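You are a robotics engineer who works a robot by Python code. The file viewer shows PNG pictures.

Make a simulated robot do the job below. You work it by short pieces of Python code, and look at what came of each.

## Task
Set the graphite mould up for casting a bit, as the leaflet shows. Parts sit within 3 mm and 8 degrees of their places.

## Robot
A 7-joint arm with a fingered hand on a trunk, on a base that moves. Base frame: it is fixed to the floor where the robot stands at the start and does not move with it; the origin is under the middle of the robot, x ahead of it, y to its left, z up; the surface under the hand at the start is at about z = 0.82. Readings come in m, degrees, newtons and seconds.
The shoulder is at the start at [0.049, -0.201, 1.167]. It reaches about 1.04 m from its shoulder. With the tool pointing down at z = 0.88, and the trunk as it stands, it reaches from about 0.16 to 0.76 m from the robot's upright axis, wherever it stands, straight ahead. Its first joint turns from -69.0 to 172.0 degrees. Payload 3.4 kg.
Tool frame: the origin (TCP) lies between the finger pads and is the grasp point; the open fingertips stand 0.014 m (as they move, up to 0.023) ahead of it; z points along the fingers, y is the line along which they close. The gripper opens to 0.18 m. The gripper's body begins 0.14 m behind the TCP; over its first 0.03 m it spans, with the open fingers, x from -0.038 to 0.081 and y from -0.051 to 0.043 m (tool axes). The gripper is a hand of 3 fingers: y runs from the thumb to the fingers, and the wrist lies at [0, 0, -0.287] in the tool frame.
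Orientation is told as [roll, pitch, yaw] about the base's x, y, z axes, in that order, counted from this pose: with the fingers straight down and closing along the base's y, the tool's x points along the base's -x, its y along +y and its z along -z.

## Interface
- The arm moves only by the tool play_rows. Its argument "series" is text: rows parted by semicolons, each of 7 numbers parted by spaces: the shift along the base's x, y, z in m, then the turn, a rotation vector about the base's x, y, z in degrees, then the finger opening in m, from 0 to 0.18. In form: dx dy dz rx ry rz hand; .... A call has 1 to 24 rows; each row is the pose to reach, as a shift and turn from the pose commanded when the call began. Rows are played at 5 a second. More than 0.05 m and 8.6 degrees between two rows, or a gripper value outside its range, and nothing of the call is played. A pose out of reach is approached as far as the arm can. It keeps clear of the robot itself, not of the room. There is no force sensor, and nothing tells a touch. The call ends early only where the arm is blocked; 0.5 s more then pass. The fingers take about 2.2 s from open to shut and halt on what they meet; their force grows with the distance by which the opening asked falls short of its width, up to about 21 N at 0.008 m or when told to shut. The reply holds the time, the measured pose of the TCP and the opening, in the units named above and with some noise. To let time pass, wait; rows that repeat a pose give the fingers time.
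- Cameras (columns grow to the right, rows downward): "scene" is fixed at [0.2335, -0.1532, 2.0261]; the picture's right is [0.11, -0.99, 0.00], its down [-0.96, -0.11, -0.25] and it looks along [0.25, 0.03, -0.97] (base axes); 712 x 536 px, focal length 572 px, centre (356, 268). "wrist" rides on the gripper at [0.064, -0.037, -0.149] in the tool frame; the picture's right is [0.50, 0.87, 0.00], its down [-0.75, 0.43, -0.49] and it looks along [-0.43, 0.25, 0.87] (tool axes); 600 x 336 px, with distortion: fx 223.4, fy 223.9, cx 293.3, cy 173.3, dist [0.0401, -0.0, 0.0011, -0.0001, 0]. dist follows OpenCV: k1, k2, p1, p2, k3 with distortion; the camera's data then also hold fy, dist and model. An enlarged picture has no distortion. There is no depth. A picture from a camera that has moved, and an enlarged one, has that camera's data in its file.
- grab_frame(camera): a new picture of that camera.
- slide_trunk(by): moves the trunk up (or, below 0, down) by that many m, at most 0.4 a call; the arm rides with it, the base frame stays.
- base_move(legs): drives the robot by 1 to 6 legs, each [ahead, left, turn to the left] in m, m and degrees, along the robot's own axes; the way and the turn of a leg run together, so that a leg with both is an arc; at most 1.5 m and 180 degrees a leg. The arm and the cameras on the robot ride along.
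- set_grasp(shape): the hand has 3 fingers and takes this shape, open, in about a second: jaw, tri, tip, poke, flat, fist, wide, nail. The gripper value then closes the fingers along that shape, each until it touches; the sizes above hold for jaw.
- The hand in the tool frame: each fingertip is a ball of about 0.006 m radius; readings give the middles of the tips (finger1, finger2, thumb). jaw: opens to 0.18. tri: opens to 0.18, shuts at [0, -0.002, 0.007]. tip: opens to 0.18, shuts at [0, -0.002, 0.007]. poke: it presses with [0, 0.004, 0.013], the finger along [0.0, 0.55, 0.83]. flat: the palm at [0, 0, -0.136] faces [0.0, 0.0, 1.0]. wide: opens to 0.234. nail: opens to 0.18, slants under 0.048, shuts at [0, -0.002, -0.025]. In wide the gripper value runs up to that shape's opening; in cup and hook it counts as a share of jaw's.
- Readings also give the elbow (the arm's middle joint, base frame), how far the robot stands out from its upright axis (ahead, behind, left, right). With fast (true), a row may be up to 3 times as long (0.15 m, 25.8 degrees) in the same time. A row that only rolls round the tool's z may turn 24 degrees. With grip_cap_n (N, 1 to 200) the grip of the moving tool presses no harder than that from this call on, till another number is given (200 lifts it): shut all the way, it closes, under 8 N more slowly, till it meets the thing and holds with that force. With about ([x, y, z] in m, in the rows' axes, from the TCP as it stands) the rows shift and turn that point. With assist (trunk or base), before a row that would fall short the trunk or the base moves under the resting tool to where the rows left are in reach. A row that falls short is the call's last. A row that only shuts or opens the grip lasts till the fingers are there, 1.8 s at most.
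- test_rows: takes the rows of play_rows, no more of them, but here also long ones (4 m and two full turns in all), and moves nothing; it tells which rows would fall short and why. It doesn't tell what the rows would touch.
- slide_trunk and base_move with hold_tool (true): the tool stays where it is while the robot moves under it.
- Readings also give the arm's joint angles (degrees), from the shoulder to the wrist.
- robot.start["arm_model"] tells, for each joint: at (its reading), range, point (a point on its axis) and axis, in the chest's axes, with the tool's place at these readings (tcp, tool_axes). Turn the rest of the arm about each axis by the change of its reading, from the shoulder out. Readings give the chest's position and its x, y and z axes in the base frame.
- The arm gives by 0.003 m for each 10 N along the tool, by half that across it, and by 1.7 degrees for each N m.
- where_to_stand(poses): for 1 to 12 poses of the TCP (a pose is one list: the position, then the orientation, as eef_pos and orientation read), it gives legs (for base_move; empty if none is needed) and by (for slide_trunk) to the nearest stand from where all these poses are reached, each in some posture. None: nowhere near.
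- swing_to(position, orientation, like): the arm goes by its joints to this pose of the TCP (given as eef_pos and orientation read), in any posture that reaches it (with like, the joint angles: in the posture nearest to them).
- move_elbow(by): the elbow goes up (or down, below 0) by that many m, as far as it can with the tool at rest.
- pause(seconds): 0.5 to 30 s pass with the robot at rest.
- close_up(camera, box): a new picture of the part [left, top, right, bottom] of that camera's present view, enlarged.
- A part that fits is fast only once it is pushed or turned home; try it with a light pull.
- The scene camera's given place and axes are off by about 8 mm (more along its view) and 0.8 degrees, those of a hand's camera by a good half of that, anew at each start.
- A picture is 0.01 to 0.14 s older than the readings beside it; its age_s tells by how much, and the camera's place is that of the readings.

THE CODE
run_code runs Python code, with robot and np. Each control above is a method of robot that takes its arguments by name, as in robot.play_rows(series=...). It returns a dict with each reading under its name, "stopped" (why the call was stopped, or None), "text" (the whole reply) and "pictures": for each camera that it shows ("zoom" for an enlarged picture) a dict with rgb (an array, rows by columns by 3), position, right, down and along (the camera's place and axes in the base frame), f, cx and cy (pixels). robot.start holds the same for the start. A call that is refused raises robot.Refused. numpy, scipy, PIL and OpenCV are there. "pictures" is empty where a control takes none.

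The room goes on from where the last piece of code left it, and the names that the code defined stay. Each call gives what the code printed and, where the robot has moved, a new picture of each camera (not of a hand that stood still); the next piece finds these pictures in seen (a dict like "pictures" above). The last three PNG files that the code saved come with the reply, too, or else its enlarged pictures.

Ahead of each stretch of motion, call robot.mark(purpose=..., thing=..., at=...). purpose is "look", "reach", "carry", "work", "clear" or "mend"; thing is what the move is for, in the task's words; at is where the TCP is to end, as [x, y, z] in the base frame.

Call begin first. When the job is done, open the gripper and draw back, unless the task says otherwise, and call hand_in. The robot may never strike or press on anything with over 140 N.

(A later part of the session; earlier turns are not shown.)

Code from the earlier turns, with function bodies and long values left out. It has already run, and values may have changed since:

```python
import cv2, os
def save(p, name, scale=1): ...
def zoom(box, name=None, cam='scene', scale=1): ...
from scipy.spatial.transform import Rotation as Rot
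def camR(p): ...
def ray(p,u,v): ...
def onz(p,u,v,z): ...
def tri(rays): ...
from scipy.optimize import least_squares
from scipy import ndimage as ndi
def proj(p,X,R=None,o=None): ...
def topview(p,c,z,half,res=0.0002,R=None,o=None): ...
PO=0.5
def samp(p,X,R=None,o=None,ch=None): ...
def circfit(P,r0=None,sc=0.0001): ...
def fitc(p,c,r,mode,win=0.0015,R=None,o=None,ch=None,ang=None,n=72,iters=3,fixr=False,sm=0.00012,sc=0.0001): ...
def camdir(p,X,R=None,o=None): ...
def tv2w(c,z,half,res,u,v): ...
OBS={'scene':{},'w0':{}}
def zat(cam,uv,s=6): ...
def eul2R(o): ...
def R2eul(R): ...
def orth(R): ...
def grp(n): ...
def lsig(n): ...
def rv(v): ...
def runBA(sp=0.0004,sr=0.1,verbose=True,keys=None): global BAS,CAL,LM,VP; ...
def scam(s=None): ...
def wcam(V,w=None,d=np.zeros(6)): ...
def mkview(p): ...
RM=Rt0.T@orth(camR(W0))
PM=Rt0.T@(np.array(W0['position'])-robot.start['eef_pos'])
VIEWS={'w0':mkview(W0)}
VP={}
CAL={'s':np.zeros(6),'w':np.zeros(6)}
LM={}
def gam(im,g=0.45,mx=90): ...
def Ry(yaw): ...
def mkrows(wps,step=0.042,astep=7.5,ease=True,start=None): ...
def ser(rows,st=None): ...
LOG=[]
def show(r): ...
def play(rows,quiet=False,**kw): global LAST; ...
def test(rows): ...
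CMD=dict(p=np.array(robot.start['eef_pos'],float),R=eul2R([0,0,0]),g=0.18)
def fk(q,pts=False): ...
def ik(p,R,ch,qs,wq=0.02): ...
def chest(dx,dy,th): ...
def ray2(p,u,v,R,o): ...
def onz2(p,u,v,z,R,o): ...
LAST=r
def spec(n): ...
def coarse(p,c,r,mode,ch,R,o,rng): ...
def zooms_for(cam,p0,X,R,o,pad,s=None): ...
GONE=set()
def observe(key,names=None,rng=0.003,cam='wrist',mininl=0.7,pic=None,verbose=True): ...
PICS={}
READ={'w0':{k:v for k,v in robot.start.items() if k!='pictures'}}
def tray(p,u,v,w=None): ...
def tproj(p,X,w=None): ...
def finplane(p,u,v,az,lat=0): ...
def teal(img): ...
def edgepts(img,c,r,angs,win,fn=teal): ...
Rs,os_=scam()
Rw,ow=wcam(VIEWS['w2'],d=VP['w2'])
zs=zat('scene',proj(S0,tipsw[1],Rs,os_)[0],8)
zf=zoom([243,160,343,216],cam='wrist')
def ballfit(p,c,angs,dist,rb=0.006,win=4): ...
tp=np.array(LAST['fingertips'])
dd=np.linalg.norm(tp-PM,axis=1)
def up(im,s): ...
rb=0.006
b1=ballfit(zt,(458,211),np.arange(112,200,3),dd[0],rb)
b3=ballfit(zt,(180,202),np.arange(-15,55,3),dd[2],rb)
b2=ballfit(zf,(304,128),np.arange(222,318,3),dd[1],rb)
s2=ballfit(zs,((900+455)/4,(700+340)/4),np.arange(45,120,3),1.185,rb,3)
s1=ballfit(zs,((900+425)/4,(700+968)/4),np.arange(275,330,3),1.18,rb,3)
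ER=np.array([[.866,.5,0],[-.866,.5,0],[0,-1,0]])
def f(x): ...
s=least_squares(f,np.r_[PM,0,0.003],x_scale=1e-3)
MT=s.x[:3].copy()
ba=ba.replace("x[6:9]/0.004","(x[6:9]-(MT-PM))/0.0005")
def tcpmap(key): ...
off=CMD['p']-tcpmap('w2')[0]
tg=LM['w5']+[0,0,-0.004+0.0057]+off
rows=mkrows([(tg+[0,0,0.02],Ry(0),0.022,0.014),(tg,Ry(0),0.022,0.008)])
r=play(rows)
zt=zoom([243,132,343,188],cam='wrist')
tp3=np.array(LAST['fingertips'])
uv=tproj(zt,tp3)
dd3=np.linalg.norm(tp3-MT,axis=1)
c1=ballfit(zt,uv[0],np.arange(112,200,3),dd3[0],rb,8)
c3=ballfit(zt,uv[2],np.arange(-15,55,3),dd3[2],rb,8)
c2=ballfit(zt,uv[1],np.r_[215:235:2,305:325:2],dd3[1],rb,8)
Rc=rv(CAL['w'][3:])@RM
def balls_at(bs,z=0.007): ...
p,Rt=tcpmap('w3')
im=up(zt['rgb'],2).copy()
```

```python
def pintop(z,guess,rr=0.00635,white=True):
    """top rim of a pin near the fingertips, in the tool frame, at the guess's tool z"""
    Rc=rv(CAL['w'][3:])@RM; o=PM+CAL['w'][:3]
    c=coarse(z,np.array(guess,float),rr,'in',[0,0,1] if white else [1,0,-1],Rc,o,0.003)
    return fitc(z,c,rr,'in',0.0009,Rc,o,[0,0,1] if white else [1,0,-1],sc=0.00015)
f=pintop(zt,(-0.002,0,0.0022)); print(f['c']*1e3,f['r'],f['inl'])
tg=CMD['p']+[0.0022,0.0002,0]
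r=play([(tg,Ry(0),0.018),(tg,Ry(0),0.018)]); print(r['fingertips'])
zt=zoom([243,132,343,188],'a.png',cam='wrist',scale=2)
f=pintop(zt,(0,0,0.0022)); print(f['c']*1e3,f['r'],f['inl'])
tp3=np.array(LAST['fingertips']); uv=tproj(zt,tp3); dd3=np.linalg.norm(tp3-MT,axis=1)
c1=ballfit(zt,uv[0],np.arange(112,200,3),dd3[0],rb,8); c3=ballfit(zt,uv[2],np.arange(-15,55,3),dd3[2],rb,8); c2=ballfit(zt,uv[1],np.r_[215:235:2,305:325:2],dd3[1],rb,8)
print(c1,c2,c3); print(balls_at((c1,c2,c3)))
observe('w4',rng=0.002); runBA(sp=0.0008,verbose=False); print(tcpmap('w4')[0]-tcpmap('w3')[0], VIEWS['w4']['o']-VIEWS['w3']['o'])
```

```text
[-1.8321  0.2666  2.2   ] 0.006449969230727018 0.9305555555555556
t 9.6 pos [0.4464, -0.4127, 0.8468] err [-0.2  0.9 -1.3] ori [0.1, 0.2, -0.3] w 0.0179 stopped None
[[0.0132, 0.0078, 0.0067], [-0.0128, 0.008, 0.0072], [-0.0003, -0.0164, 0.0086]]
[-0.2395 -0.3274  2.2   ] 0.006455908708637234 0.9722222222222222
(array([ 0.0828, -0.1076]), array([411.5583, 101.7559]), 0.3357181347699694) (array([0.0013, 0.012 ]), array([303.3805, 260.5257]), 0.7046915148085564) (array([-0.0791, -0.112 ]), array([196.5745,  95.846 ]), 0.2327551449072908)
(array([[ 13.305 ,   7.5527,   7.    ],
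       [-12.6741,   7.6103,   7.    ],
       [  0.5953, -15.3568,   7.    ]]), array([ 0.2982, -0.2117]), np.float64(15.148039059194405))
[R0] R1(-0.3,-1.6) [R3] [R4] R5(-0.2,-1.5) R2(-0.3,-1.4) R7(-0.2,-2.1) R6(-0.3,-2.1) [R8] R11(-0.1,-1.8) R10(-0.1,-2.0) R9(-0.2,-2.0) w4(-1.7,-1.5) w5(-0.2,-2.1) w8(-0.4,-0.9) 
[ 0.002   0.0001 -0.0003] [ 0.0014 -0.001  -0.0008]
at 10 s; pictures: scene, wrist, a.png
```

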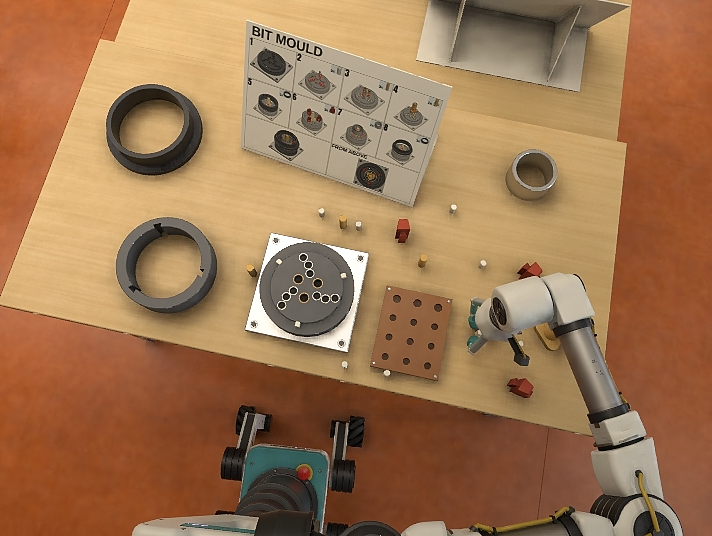

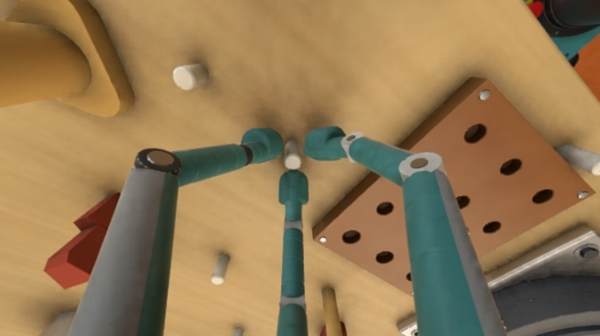

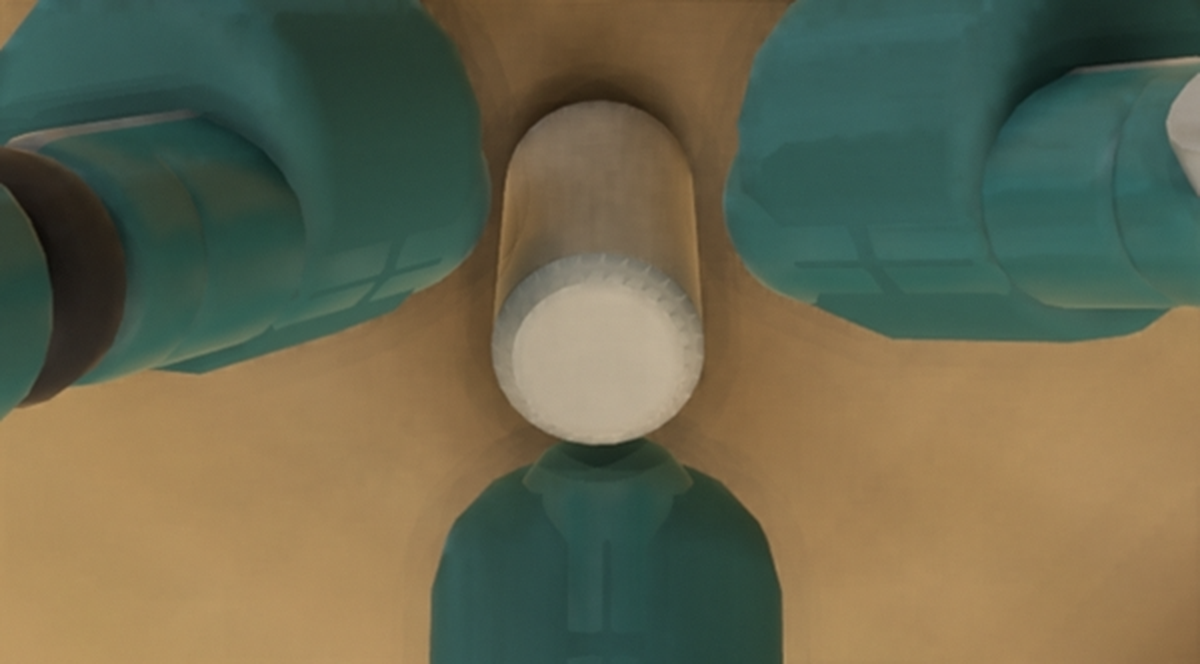

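```python
r=play([(CMD['p'],Ry(0),0.0)],grip_cap_n=7); print(r['text'])
zt=zoom([243,132,343,188],'a.png',cam='wrist',scale=2)
f=pintop(zt,(0,0,0.0022)); print(f['c']*1e3,f['r'],f['inl'])
```

```text
t 10.5 pos [0.4465, -0.4128, 0.8469] err [-0.1  0.8 -1.2] ori [0.1, 0.2, -0.3] w 0.0114 stopped None
t: 10.5
eef_pos: [0.4465, -0.4128, 0.8469]
orientation: [0.1, 0.2, -0.3]
width: 0.0114
shape: jaw
fingertips: [[0.0103, 0.0057, 0.0064], [-0.0103, 0.0058, 0.0067], [-0.0002, -0.0092, 0.0059]]
joint angles: [64.8, 80.5, -63.9, 104.2, -95.6, 88.2, 112.9]
elbow: [0.132, -0.5742, 1.1564]
joints allow a turn about the tool's z of: [60.0, -280.0]
trunk travel left (down, up): [-0.295, 0.247]
robot x, y, heading: [-0.0027, 0.0021, -0.1]
stands out: [0.515, 0.256, 0.238, 0.653]
chest position: [0.0267, -0.0074, 1.1885]
chest axes: [[0.9969, 0.0005, -0.0784], [0.0, 1.0, 0.006], [0.0784, -0.006, 0.9969]]
[-0.4802  2.2445  2.2   ] 0.006368012359095109 0.9861111111111112
at 11 s; pictures: scene, wrist, a.png
```

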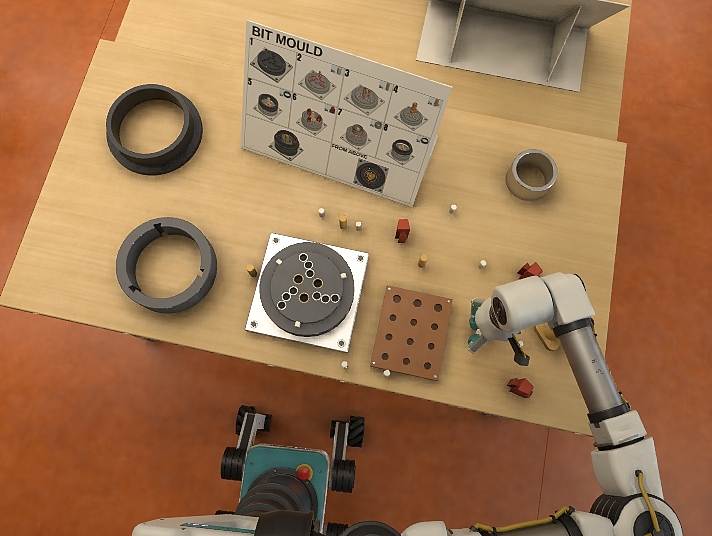

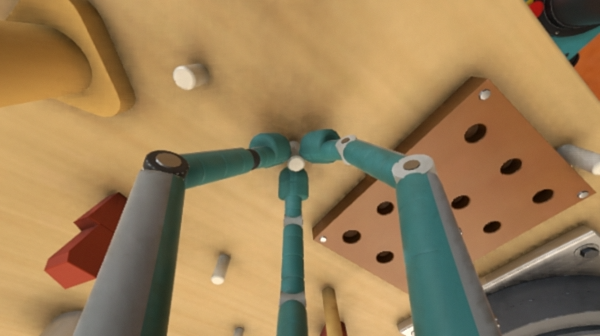

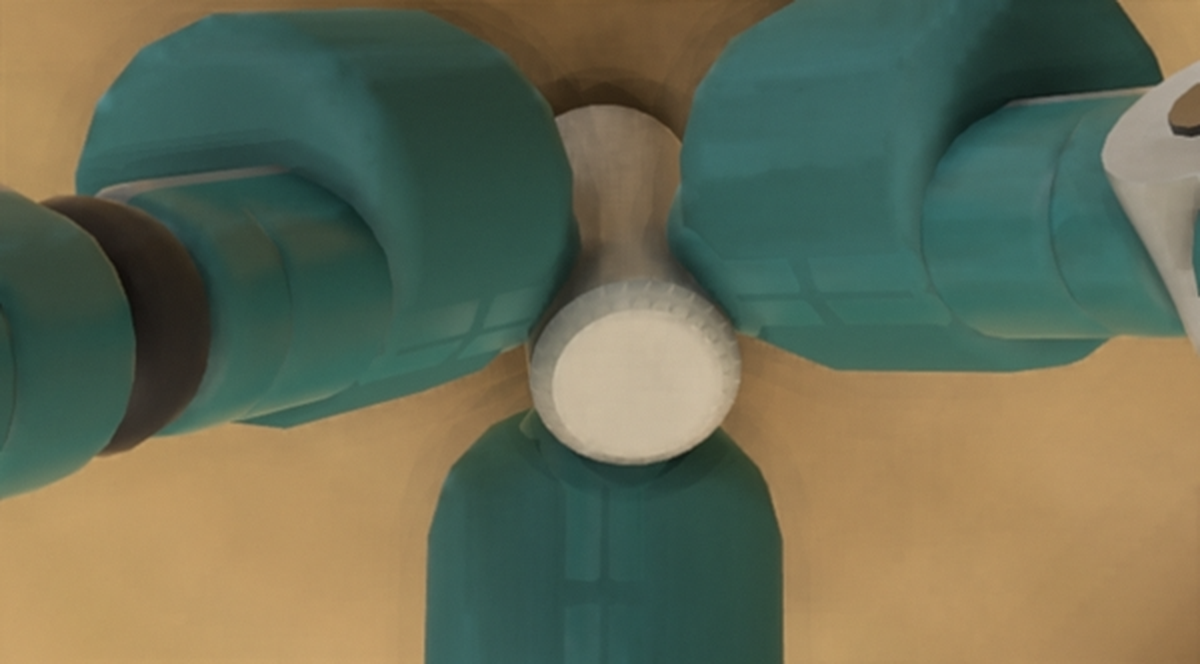

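```python
edge_src=r'''
def edges_along(p,uv,nrm,win,sm=0.9,ch=None,sign=0):
    """search along image normals; returns offsets (px) and strengths"""
    img=p['rgb'].astype(np.float32); h,w=img.shape[:2]; t=np.arange(-win,win+.01,0.2)
    U=uv[:,None,:]+nrm[:,None,:]*t[None,:,None]-PO
    tang=np.c_[-nrm[:,1],nrm[:,0]]
    chans=[img[...,k] for k in range(3)] if ch is None else [img@np.array(ch,np.float32)]
    G=[]
    for g in chans:
        v=sum(ndi.map_coordinates(g,[(U[...,1]+tang[:,None,1]*a).ravel(),(U[...,0]+tang[:,None,0]*a).ravel()],order=1,mode='nearest') for a in (-1,0,1)).reshape(U.shape[:2])/3
        G.append(ndi.gaussian_filter1d(v,sm/0.2,axis=1,order=1,mode='nearest')/0.2)
    G=np.array(G); S=np.sqrt((G**2).sum(0)) if sign==0 else sign*G.sum(0)
    k=S.argmax(1); st=S[np.arange(len(k)),k]
    ok=(uv[:,0]>2)&(uv[:,0]<w-2)&(uv[:,1]>2)&(uv[:,1]<h-2)&(k>0)&(k<len(t)-1)
    return t[k],np.where(ok,st,0)
def fitmodel(views,x0,wins=(8,4,2.5),prior=None,minst=1.5,fs=0.4,xs=1e-3):
    """views: list of (pic,R,o,curvefn[,opts]); curvefn(x)->(points,tangents)"""
    x=np.array(x0,float)
    for win in wins:
        D=[]
        for v in views:
            p,R,o,fn=v[:4]; kw=v[4] if len(v)>4 else {}
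            X,T=fn(x); uv=proj(p,X,R,o); t2=proj(p,X+T*1e-4,R,o)-uv; t2/=np.linalg.norm(t2,axis=1)[:,None]+1e-12; n=np.c_[t2[:,1],-t2[:,0]]
            d,st=edges_along(p,uv,n,win,**kw); D.append((uv+n*d[:,None],n,st>minst))
        def res(x,parts=False):
            out=[(((proj(v[0],v[3](x)[0],v[1],v[2])-e)*n).sum(1))[ok] for v,(e,n,ok) in zip(views,D)]
            if parts: return out
            return np.concatenate(out+([np.atleast_1d(prior(x))] if prior else []))
        s=least_squares(res,x,loss='soft_l1',f_scale=fs,x_scale=xs); s=least_squares(res,s.x,loss='cauchy',f_scale=fs*1.5,x_scale=xs); x=s.x
    info=[(int((abs(e)<1).sum()),len(d[2]),round(float(np.median(abs(e))),2) if len(e) else None) for e,d in zip(res(x,True),D)]
    return x,info
def draw(views,x,s=2):
    ims={}
    for v in views:
        p,R,o,fn=v[:4]
        if id(p) not in ims: ims[id(p)]=up(p['rgb'],s).copy()
        for u in proj(p,fn(x)[0],R,o):
            if abs(u).max()<1e4: cv2.circle(ims[id(p)],(int(round((u[0]*s-.5)*16)),int(round((u[1]*s-.5)*16))),14,(255,0,255),-1,cv2.LINE_AA,4)
    return list(ims.values())
def circ(c,ax,r,angs,ref):
    ax=np.array(ax,float)/np.linalg.norm(ax); e1=np.array(ref,float)-ax*(np.array(ref,float)@ax); e1/=np.linalg.norm(e1); e2=np.cross(ax,e1); a=np.radians(np.array(angs,float))[:,None]
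    return np.array(c)+r*(np.cos(a)*e1+np.sin(a)*e2), -np.sin(a)*e1+np.cos(a)*e2
'''
exec(edge_src)
observe('w5',[n for n in LM if n!='w5'],rng=0.002,verbose=False); GONE.add('w5'); runBA(sp=0.0008,verbose=False)
Rw,ow=wcam(VIEWS['w5'],d=VP['w5']); c=LM['w8']
z8=zat('wrist',proj(PICS['w5'],c-[0,0,0.01],Rw,ow)[0]); ref=ow-c
# x: cx,cy,r,L,rtop,htop
V=[(z8,Rw,ow,lambda x:circ([x[0],x[1],c[2]],[0,0,1],x[2],np.arange(80,281,5),ref)),
   (z8,Rw,ow,lambda x:circ([x[0],x[1],c[2]-x[3]],[0,0,1],x[2],np.arange(-80,81,5),ref)),
   (z8,Rw,ow,lambda x:circ([x[0],x[1],c[2]+x[5]],[0,0,1],x[4],np.arange(-110,111,5),ref))]
x,info=fitmodel(V,[c[0],c[1],0.0064,0.0255,0.0052,0.0012],wins=(5,3,2)); print(x*1e3,c*1e3,info)
save(draw(V,x)[0],'a.png')
```

```text
[ 429.5903 -497.6409    6.4526   25.2941    5.1427    1.2562] [ 429.614  -497.5654  846.4524] [(41, 41, 0.17), (33, 33, 0.37), (44, 45, 0.24)]
at 11 s; pictures: a.png
```

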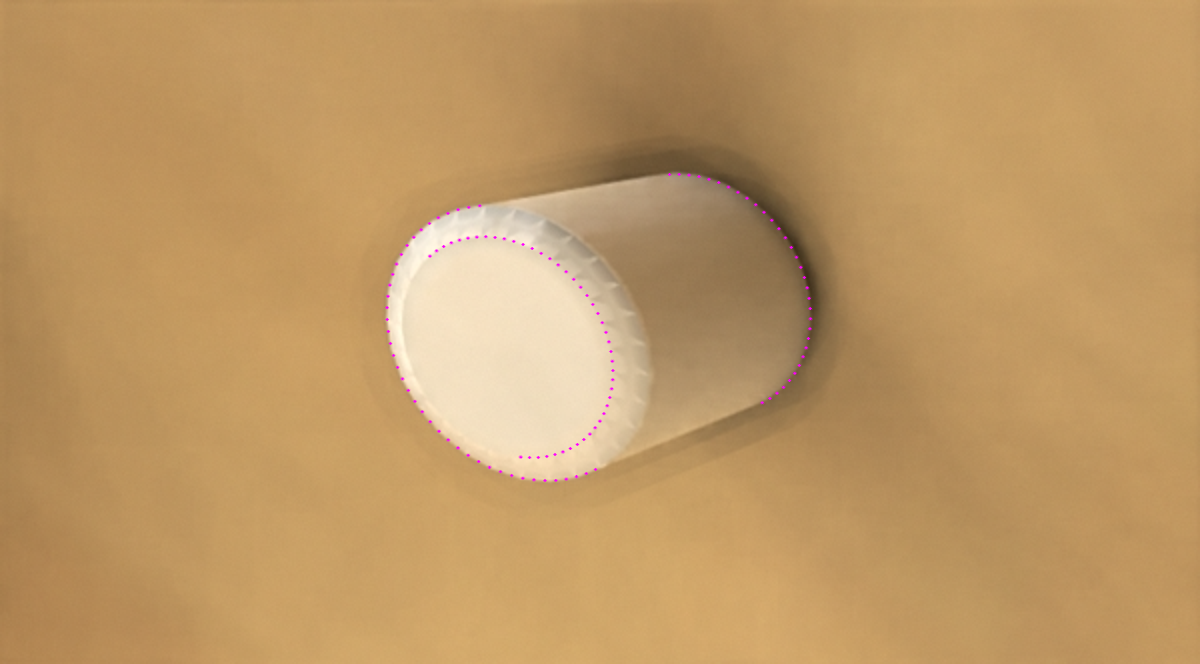

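```python
pin_src=r'''
PIN={'w':dict(r=0.00645,L=0.0253,rt=0.00515,ht=0.00126),'y':dict(r=0.00795,L=0.051,rt=0.0066,ht=0.0013)}
def toolcam(): return rv(CAL['w'][3:])@RM, PM+CAL['w'][:3]
def heldpin(z0,kind='w',pic='a.png',zsd=0.0005,barc=32,x0=None,box=None):
    """pose of the held pin in the tool frame: top rim centre, axis (towards its lower end)"""
    Q=PIN[kind]; Rc,o=toolcam(); z=zoom(box or [243,130,343,186],cam='wrist')
    f=pintop(z,(0,0.001,z0),Q['r'],kind=='w'); c=f['c']; ref=o-c
    ax=lambda x:np.array([x[3],x[4],1])/np.linalg.norm([x[3],x[4],1])
    V=[(z,Rc,o,lambda x:circ(x[:3],ax(x),Q['r'],np.arange(100,261,4),ref)),
       (z,Rc,o,lambda x:circ(x[:3]+ax(x)*Q['L'],ax(x),Q['r'],np.arange(-barc,barc+1,2),ref)),
       (z,Rc,o,lambda x:circ(x[:3]-ax(x)*Q['ht'],ax(x),Q['rt'],np.arange(-100,101,5),ref))]
    pr=lambda x:(x[2]-z0)/zsd*0.5
    xa,_=fitmodel([V[0],V[2]],[*c,0,0],wins=(3,2),prior=lambda x:[pr(x),x[3]*100,x[4]*100])
    best=None
    # search the lower end
    for a in np.arange(-0.14,0.141,0.01):
        for b in np.arange(-0.14,0.141,0.01):
            x=np.r_[xa[:3],a,b]; X,T=V[1][3](x); uv=proj(z,X,Rc,o); u0=proj(z,x[:3]+ax(x)*Q['L'],Rc,o); n=uv-u0; n/=np.linalg.norm(n,axis=1)[:,None]
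            if best is None: I=[ndi.gaussian_filter(z['rgb'][...,k].astype(np.float32),1.0) for k in range(3)]
            g=np.array([ndi.map_coordinates(i,(uv+n*1.5-.5).T[::-1],order=1)-ndi.map_coordinates(i,(uv-n*1.5-.5).T[::-1],order=1) for i in I])
            sc=np.sqrt(np.sqrt((g**2).sum(0))).mean()
            if best is None or sc>best[0]: best=(sc,x)
    x,info=fitmodel(V,best[1] if x0 is None else x0,wins=(4,2.5,2),prior=pr)
    if pic: save(draw(V,x)[0],pic)
    top=x[:3]; a=ax(x); bot=top+a*(Q['L']+Q['ht'])
    print('held: top',top*1e3,'bottom',bot*1e3,'tilt',np.degrees(a[:2]),info)
    return dict(top=top,ax=a,bot=bot)
'''
exec(pin_src)
p,Rt=tcpmap('w5'); print(p,Rt.T@(LM['w5']-p)*1e3)
H=heldpin((Rt.T@(LM['w5']-p))[2]-0.0004)
```

```text
[ 0.4443 -0.4138  0.8487] [0.1525 0.1495 2.2409]
held: top [-0.0801  1.9892  1.3141] bottom [-0.0867 -0.711  27.7365] tilt [-0.0142 -5.8249] [(41, 41, 0.18), (28, 33, 0.02), (40, 41, 0.19)]
at 11 s; pictures: a.png
```

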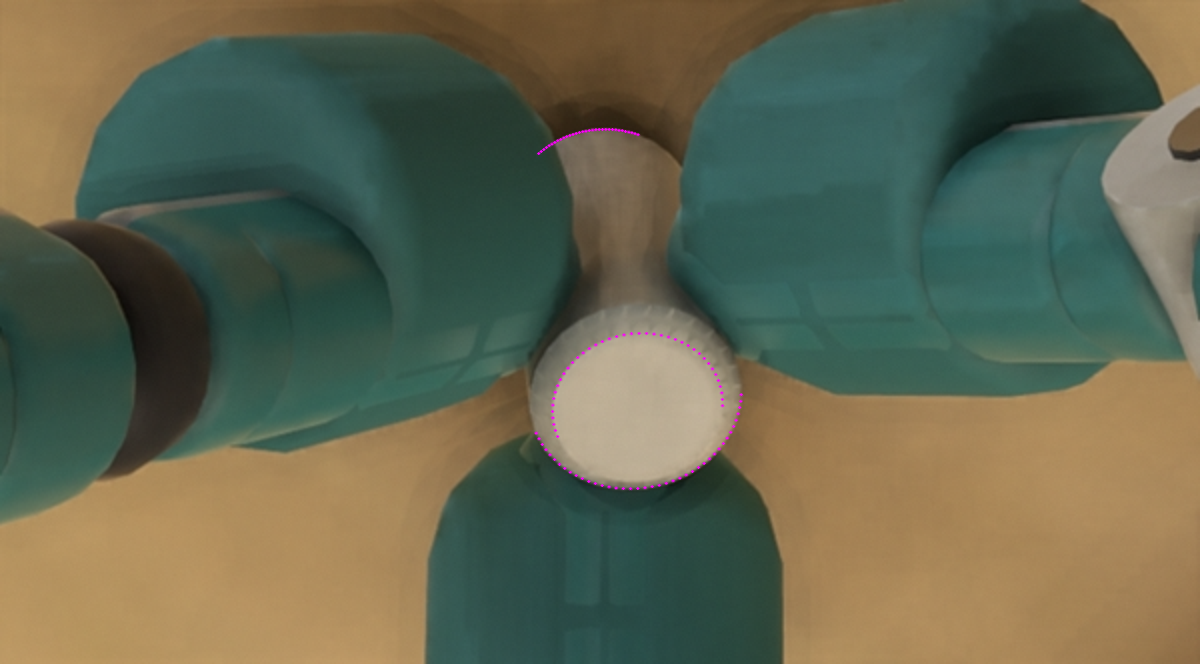

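```python
pin_src=pin_src.replace("ref=o-c\n","ref=(o-c)*[1,1,0]\n"); exec(pin_src)
def upright(R,ax):
    a=R@ax; v=np.cross(a,[0,0,-1.]); s=np.linalg.norm(v)
    return R if s<1e-9 else rv(v/s*np.arcsin(min(s,1)))@R
def offs(key):
    p,Rt=tcpmap(key); return CMD['p']-p, CMD['R']@Rt.T
dp,dR=offs('w5'); print(dp*1e3,np.degrees(Rot.from_matrix(dR).as_rotvec()))
for n in LM:
    if grp(n)=='m': print(n,LM[n])
Rm=upright(Ry(0),H['ax']); hole=LM['B1']
tg=hole+[0,0,0.007]-Rm@H['bot']+dp*0.5; Rc_=dR@Rm
p0=CMD['p'].copy(); zt_=0.935
d=(tg-p0)*[1,1,0]; d/=np.linalg.norm(d)
rows=mkrows([(p0+[0,0,0.02],CMD['R'],0,0.016),(np.r_[p0[:2],zt_-0.015]+d*0.02,CMD['R'],0),(np.r_[p0[:2],zt_]+d*0.07,CMD['R'],0),(np.r_[tg[:2],zt_]-d*0.03,Rc_,0),(tg+[0,0,0.012],Rc_,0,0.025),(tg,Rc_,0,0.012)])
print(len(rows),tg,test(rows))
robot.mark(purpose='carry',thing='first white pin',at=(tg-[0,0,0.013]).tolist())
r=play(rows); print(r['joint angles'],r['fingertips'])
observe('w6',[n for n in LM if grp(n)=='m'],rng=0.004,pic='b.png'); runBA(sp=0.0008)
H=heldpin(H['top'][2])
```

```text
[ 2.2873  0.1937 -0.5901] [-0.0685 -0.4732  0.2349]
A3 [ 0.5591 -0.0294  0.8718]
A2 [ 0.5439 -0.0423  0.8718]
A1 [ 0.5259 -0.0477  0.8718]
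B1 [ 0.4801 -0.0678  0.8718]
B2 [ 0.4757 -0.0861  0.8718]
B3 [ 0.4793 -0.1056  0.8718]
C1 [ 0.4855 -0.0181  0.8718]
C2 [ 0.4719 -0.0051  0.8718]
C3 [0.4531 0.0016 0.8718]
YA [ 0.5068 -0.0664  0.8718]
YB [ 0.4734 -0.0419  0.8718]
YC [ 0.5113 -0.0252  0.8718]
14 [ 0.4811 -0.0698  0.9062] every row is in reach
fingertips at the last pose, as now bent (base frame): [[0.471, -0.063, 0.9], [0.491, -0.063, 0.9], [0.481, -0.078, 0.899]]
t 14.0 pos [0.4791, -0.0675, 0.9065] err [-2.   2.3  0.3] ori [6.1, -0.4, 0.1] w 0.011 stopped None
[77.0, 38.6, -66.7, 106.2, -97.8, 99.8, 153.8] [[0.0103, 0.0057, 0.0064], [-0.0095, 0.0052, 0.0078], [-0.0002, -0.0092, 0.0059]]
[A3] [A2] [A1] YC(1.4,1.9) [YA] C1(1.3,1.9) [YB] C2(1.0,1.9) [C3] [B1] [B2] B3(1.2,1.4) 
cost 35.1 n 220
scene [ 5.0621 -5.5485  7.2206] [-0.6578 -0.6234 -0.4069] sd [2.2156 2.8185 2.1185]
wrist [-0.3984  0.6408  3.9461] [ 0.3803  0.1702 -0.2927] sd [0.4993 0.4987 0.499 ] [0.0576 0.0573 0.1339]
z {'m': (np.float64(0.8716), np.float64(0.75)), 'r': (np.float64(0.835), np.float64(0.78)), 'w': (np.float64(0.8462), np.float64(0.77)), 'y': (np.float64(0.8725), np.float64(0.82))}
w1 23 rms 0.38 [-0.0788 -0.7075  0.2268] [-0.0042 -0.0487 -0.0281]
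w2 19 rms 0.37 [ 0.6853 -0.9266 -0.6349] [0.0294 0.0418 0.0812]
w3 11 rms 0.55 [-0.6287  0.0755 -0.1274] [0.0135 0.0331 0.0096]
w4 11 rms 0.79 [0.1176 0.903  0.371 ] [-0.0733 -0.0095 -0.0181]
w5 10 rms 0.5 [0.2602 0.8366 0.3865] [-0.0307  0.0077  0.0054]
w6 4 rms 0.36 [-0.1699 -0.6117 -0.7458] [-0.0023  0.0129 -0.034 ]
scene 36 rms 0.43
held: top [0.0683 1.6623 1.1178] bottom [-0.3284 -0.4646 27.5896] tilt [-0.8557 -4.5883] [(41, 41, 0.02), (33, 33, 0.02), (41, 41, 0.2)]
at 14 s; pictures: scene, wrist, b.png, a.png
```

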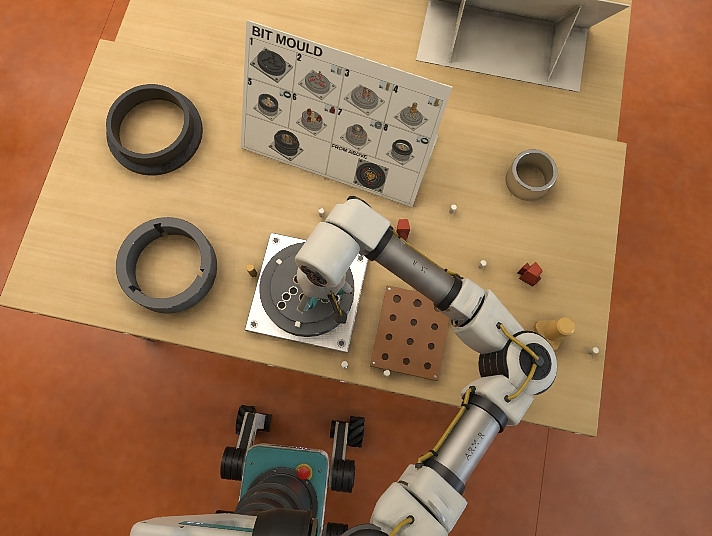

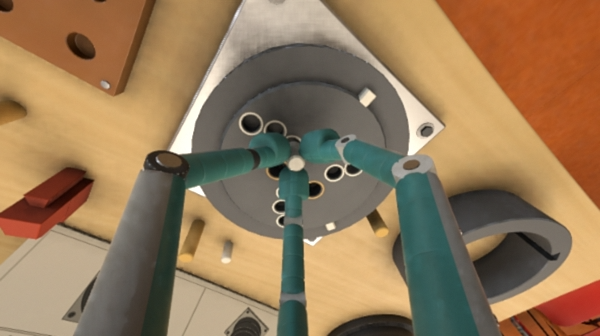

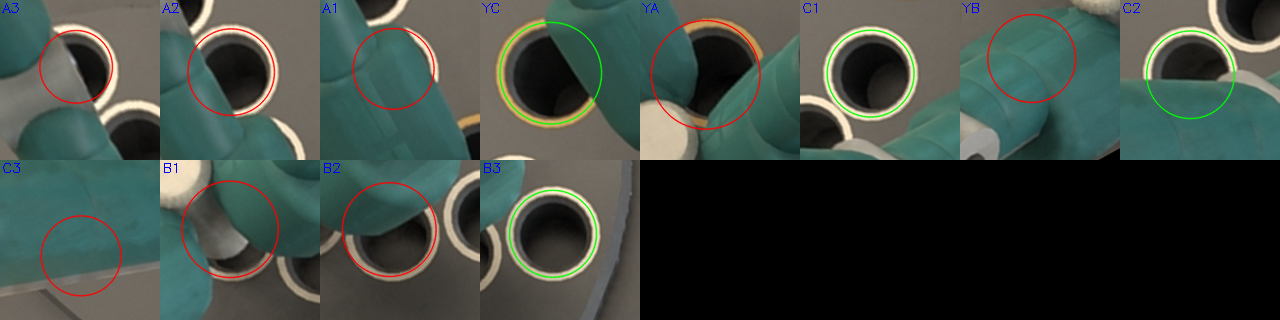

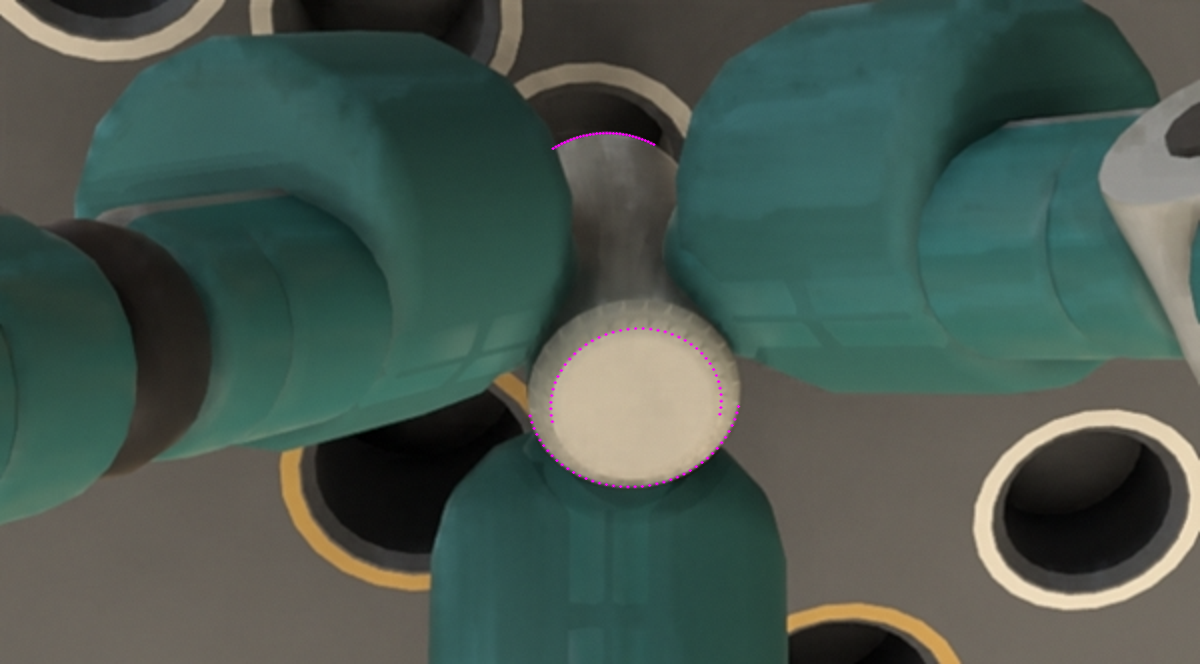

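```python
loc_src=r'''
RING={'w':0.00855,'Y':0.01005}
def ringpts(z,n,R,o,win):
    c=LM[n]; r=RING['Y' if n[0]=='Y' else 'w']; th=np.radians(np.arange(0,360,5.)); st=0.00005
    rs=np.arange(r-win-0.0016,r+win+0.0016,st)
    X=np.stack([c[0]+np.cos(th)[:,None]*rs,c[1]+np.sin(th)[:,None]*rs,np.full((len(th),len(rs)),c[2])],-1)
    V=samp(z,X,R,o,[1,0,0]); Gc=samp(z,X,R,o,[0,1,0]); good=~np.isnan(V).any(1); V=np.nan_to_num(V); Gc=np.nan_to_num(Gc)
    S=ndi.gaussian_filter1d(V,0.0003/st,axis=1); m=int(0.0013/st); P=[]
    sc=S[:,m:-m]-np.maximum(S[:,:-2*m],S[:,2*m:])
    for i in np.where(good)[0]:
        k=sc[i].argmax(); s=sc[i,k]; k+=m
        if s<18 or s<0.2*S[i,k] or abs(rs[k]-r)>win: continue
        if (Gc[i,k-m:k+m]-V[i,k-m:k+m]).max()>10: continue
        g=np.gradient(ndi.gaussian_filter1d(V[i],0.0001/st)); a=k-m+g[k-m:k].argmax(); b=k+g[k:k+m].argmin()
        if not 0.0011<(b-a)*st<0.0021: continue
        rr=(rs[a]+rs[b])/2; P.append([c[0]+np.cos(th[i])*rr,c[1]+np.sin(th[i])*rr,c[2]])
    return np.array(P).reshape(-1,3),r
def locate(key,extra=True,pic=None,names=None,guess=None):
    p0=robot.grab_frame(camera='wrist')['pictures']['wrist']; V=mkview(p0); VIEWS[key]=V; PICS[key]=p0; OBS.setdefault(key,{})
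    READ[key]={k:v for k,v in LAST.items() if k!='pictures'}; CMDS[key]=dict(CMD)
    d=np.zeros(6) if guess is None else np.r_[guess,0,0,0]; R,o=wcam(V,d=d); names=names or [n for n in LM if grp(n)=='m']
    Z=zooms_for('wrist',p0,[LM[n] for n in names],R,o,[0.014]*len(names))
    for win in (0.003,0.0015,0.0008,0.0005):
        R,o=wcam(V,d=d); D=[]
        for j,z in Z.items():
            P,r=ringpts(z,names[j],R,o,win)
            if len(P)>=5: D.append((names[j],(P-o)@R,r))
        def f(x):
            R,o=wcam(V,d=x); out=[]
            for n,c,r in D:
                w=c@R.T; X=o+w*((LM[n][2]-o[2])/w[:,2:]); out.append((np.linalg.norm(X[:,:2]-LM[n][:2],axis=1)-r)/0.0002)
            return np.concatenate(out+[x[:3]/0.002,x[3:]/np.radians(0.08)])
        s=least_squares(f,d,loss='soft_l1',f_scale=1.0,x_scale=1e-3); d=s.x
    VP[key]=d; e=s.fun[:-6]*0.2; sd=np.sqrt(np.diag(np.linalg.inv(s.jac.T@s.jac)))
    R,o=wcam(V,d=d)
    for n,c,r in D:
        if len(c)>=45:
            w=c@R.T; X=o+w*((LM[n][2]-o[2])/w[:,2:]); cc,_,_=circfit(X[:,:2],r); OBS[key][n]=camdir(None,np.r_[cc,LM[n][2]],R,o)
    print('locate',key,{n:len(c) for n,c,r in D},'med',round(float(np.median(abs(e))),3),'d',d[:3]*1e3,np.degrees(d[3:]),'sd',sd[:3]*1e3)
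    return tcpmap(key)
'''
exec(loc_src); CMDS={}
OBS['w6']={}
p,Rt=locate('w6')
print('tcp',p,R2eul(Rt),'off',offs('w6')[0]*1e3)
print('bottom rel hole',(p+Rt@H['bot']-LM['B1'])*1e3,'axis',np.degrees((Rt@H['ax'])[:2]))
Rc,o=toolcam()
for bs in ([(0.0927,-0.1134),(0.0018,0.0195),(-0.0875,-0.115)],[c1[0],c2[0],c3[0]]):
    print(balls_at([(np.array(b),) for b in bs])[1:])
```

```text
locate w6 {'A3': 33, 'A2': 40, 'A1': 7, 'YC': 46, 'YA': 23, 'C1': 68, 'C2': 33, 'B1': 17, 'B2': 43, 'B3': 69} med 0.05 d [-0.1296 -0.6251 -0.8417] [ 0.045  -0.0044  0.0235] sd [0.0423 0.0446 0.1092]
tcp [ 0.4789 -0.0697  0.9068] [ 6.0824 -0.3319  0.0647] off [ 2.2918 -0.1212 -0.6273]
bottom rel hole [-1.6416 -0.1374  7.6966] axis [1.1858 1.4897]
(array([ 0.3891, -0.3507]), np.float64(16.735835114470554))
(array([ 0.1849, -0.528 ]), np.float64(15.144586353124211))
at 14 s; pictures: 241_zoom.png, 242_zoom.png
```

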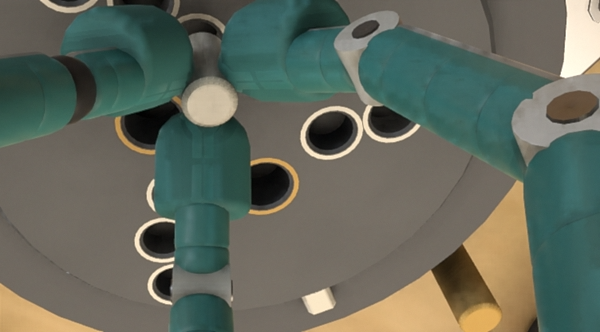

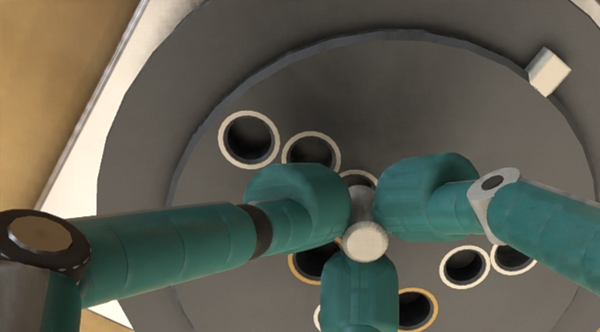

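```python
def aim(key,H,pt,R=None):
    """command that puts the held pin's bottom at pt, upright"""
    p,Rt=tcpmap(key); c=CMDS[key]; Rn=upright(Rt,H['ax']) if R is None else R
    return np.array(pt)-Rn@H['bot']+(c['p']-p), c['R']@Rt.T@Rn
tg,Rn=aim('w6',H,LM['B1'])
rows=[(tg+[0,0,h],Rn,0) for h in (0.005,0.0025,0.0005,-0.0015,-0.0035,-0.0055)]
r=play(rows); print(r['fingertips'])
p,Rt=locate('w7'); H2=heldpin(H['top'][2],zsd=0.002)
print('off',offs('w7')[0]*1e3,'top rel hole',(p+Rt@H2['top']-LM['B1'])*1e3)
```

```text
t 15.6 pos [0.4834, -0.0681, 0.8937] err [0.  0.8 0.7] ori [4.2, 1.0, 0.1] w 0.011 stopped None
[[0.0101, 0.005, 0.0071], [-0.0095, 0.0052, 0.0078], [-0.0002, -0.0092, 0.0059]]
locate w7 {'A3': 25, 'A2': 38, 'A1': 17, 'YC': 62, 'YA': 33, 'C1': 68, 'YB': 26, 'C2': 40, 'B1': 11, 'B2': 36, 'B3': 58} med 0.026 d [ 1.2582 -1.0799  1.9031] [ 0.0173  0.0255 -0.0296] sd [0.0375 0.0351 0.0926]
held: top [-0.1821  1.8399  1.615 ] bottom [ 0.0613  0.4755 28.1388] tilt [ 0.5251 -2.9433] [(41, 41, 0.22), (30, 33, 0.4), (35, 41, 0.21)]
off [ 1.5824  0.2338 -0.56  ] top rel hole [ 0.9493 -0.1464 20.496 ]
at 16 s; pictures: scene, wrist, a.png
```

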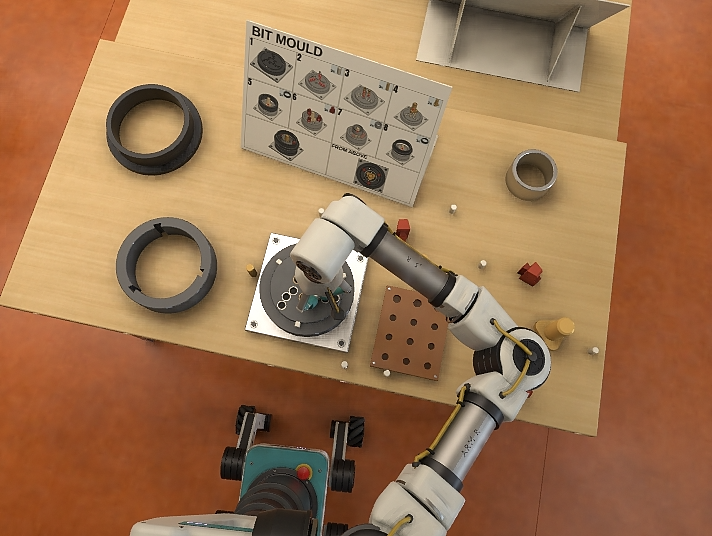

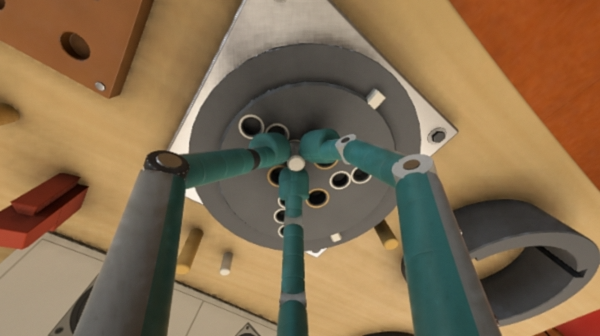

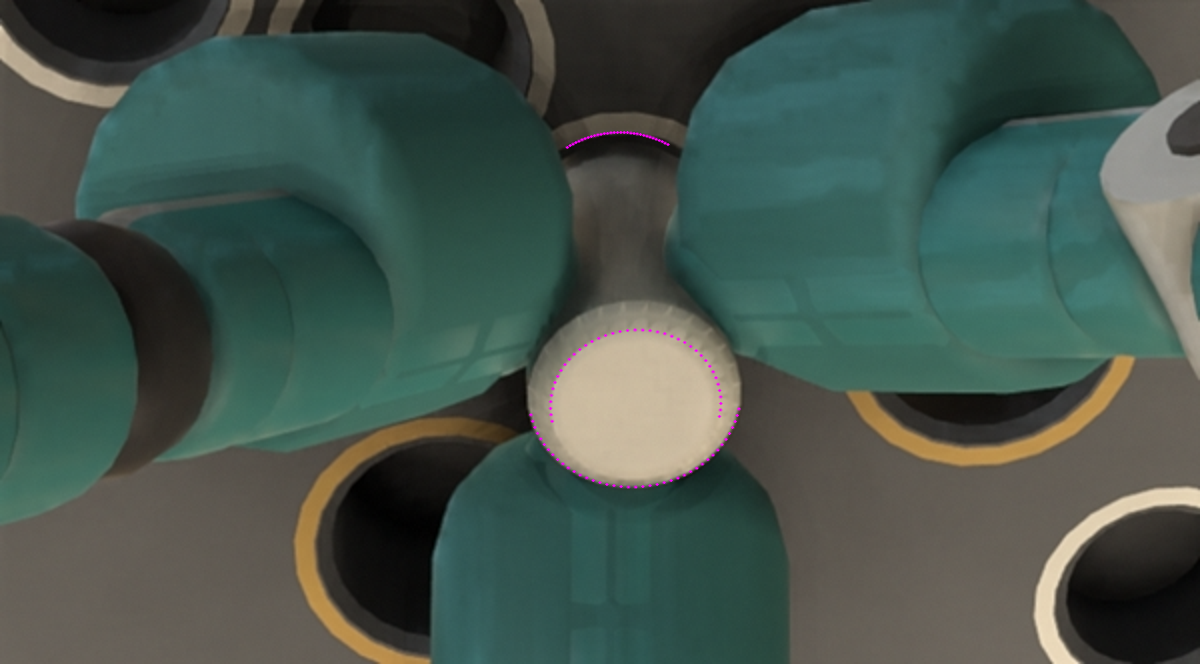

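```python
za0=zoom([225,110,365,200],cam='wrist')
tg=CMD['p']+[-0.0008,0,-0.0033]
r=play([((tg+CMD['p'])/2,CMD['R'],0),(tg,CMD['R'],0)]); print(r['fingertips'])
p,Rt=locate('w8'); H2=heldpin(H['top'][2],zsd=0.002,pic=None)
print('off',offs('w8')[0]*1e3,'top rel hole',(p+Rt@H2['top']-LM['B1'])*1e3,'tcp h',(p[2]-LM['B1'][2])*1e3)
za1=zoom([225,110,365,200],cam='wrist')
save(np.vstack([up(za0['rgb'],2),up(za1['rgb'],2)]),'a.png')
zoom([280,260,360,330],'b.png',scale=1.6)
```

```text
t 16.4 pos [0.4819, -0.069, 0.8909] err [-0.7 -0.1  1.2] ori [4.2, 1.0, 0.1] w 0.011 stopped None
[[0.0091, 0.0054, 0.0067], [-0.0104, 0.0058, 0.0064], [-0.0002, -0.0092, 0.0059]]
locate w8 {'A3': 22, 'A2': 37, 'A1': 18, 'YC': 65, 'YA': 36, 'C1': 68, 'YB': 30, 'C2': 42, 'B1': 9, 'B2': 32, 'B3': 56} med 0.026 d [-0.3349 -0.9266 -0.6459] [-0.0728 -0.0326  0.0534] sd [0.0397 0.036  0.0993]
held: top [-1.9118  2.6256  4.7939] bottom [-2.2459  2.0872 31.3463] tilt [-0.7207 -1.1614] [(38, 41, 0.45), (30, 33, 0.4), (36, 41, 0.44)]
off [ 1.0139  0.2518 -1.0702] top rel hole [ 2.394   0.8591 14.5672] tcp h 19.18288100992893
at 16 s; pictures: scene, wrist, a.png, b.png
```

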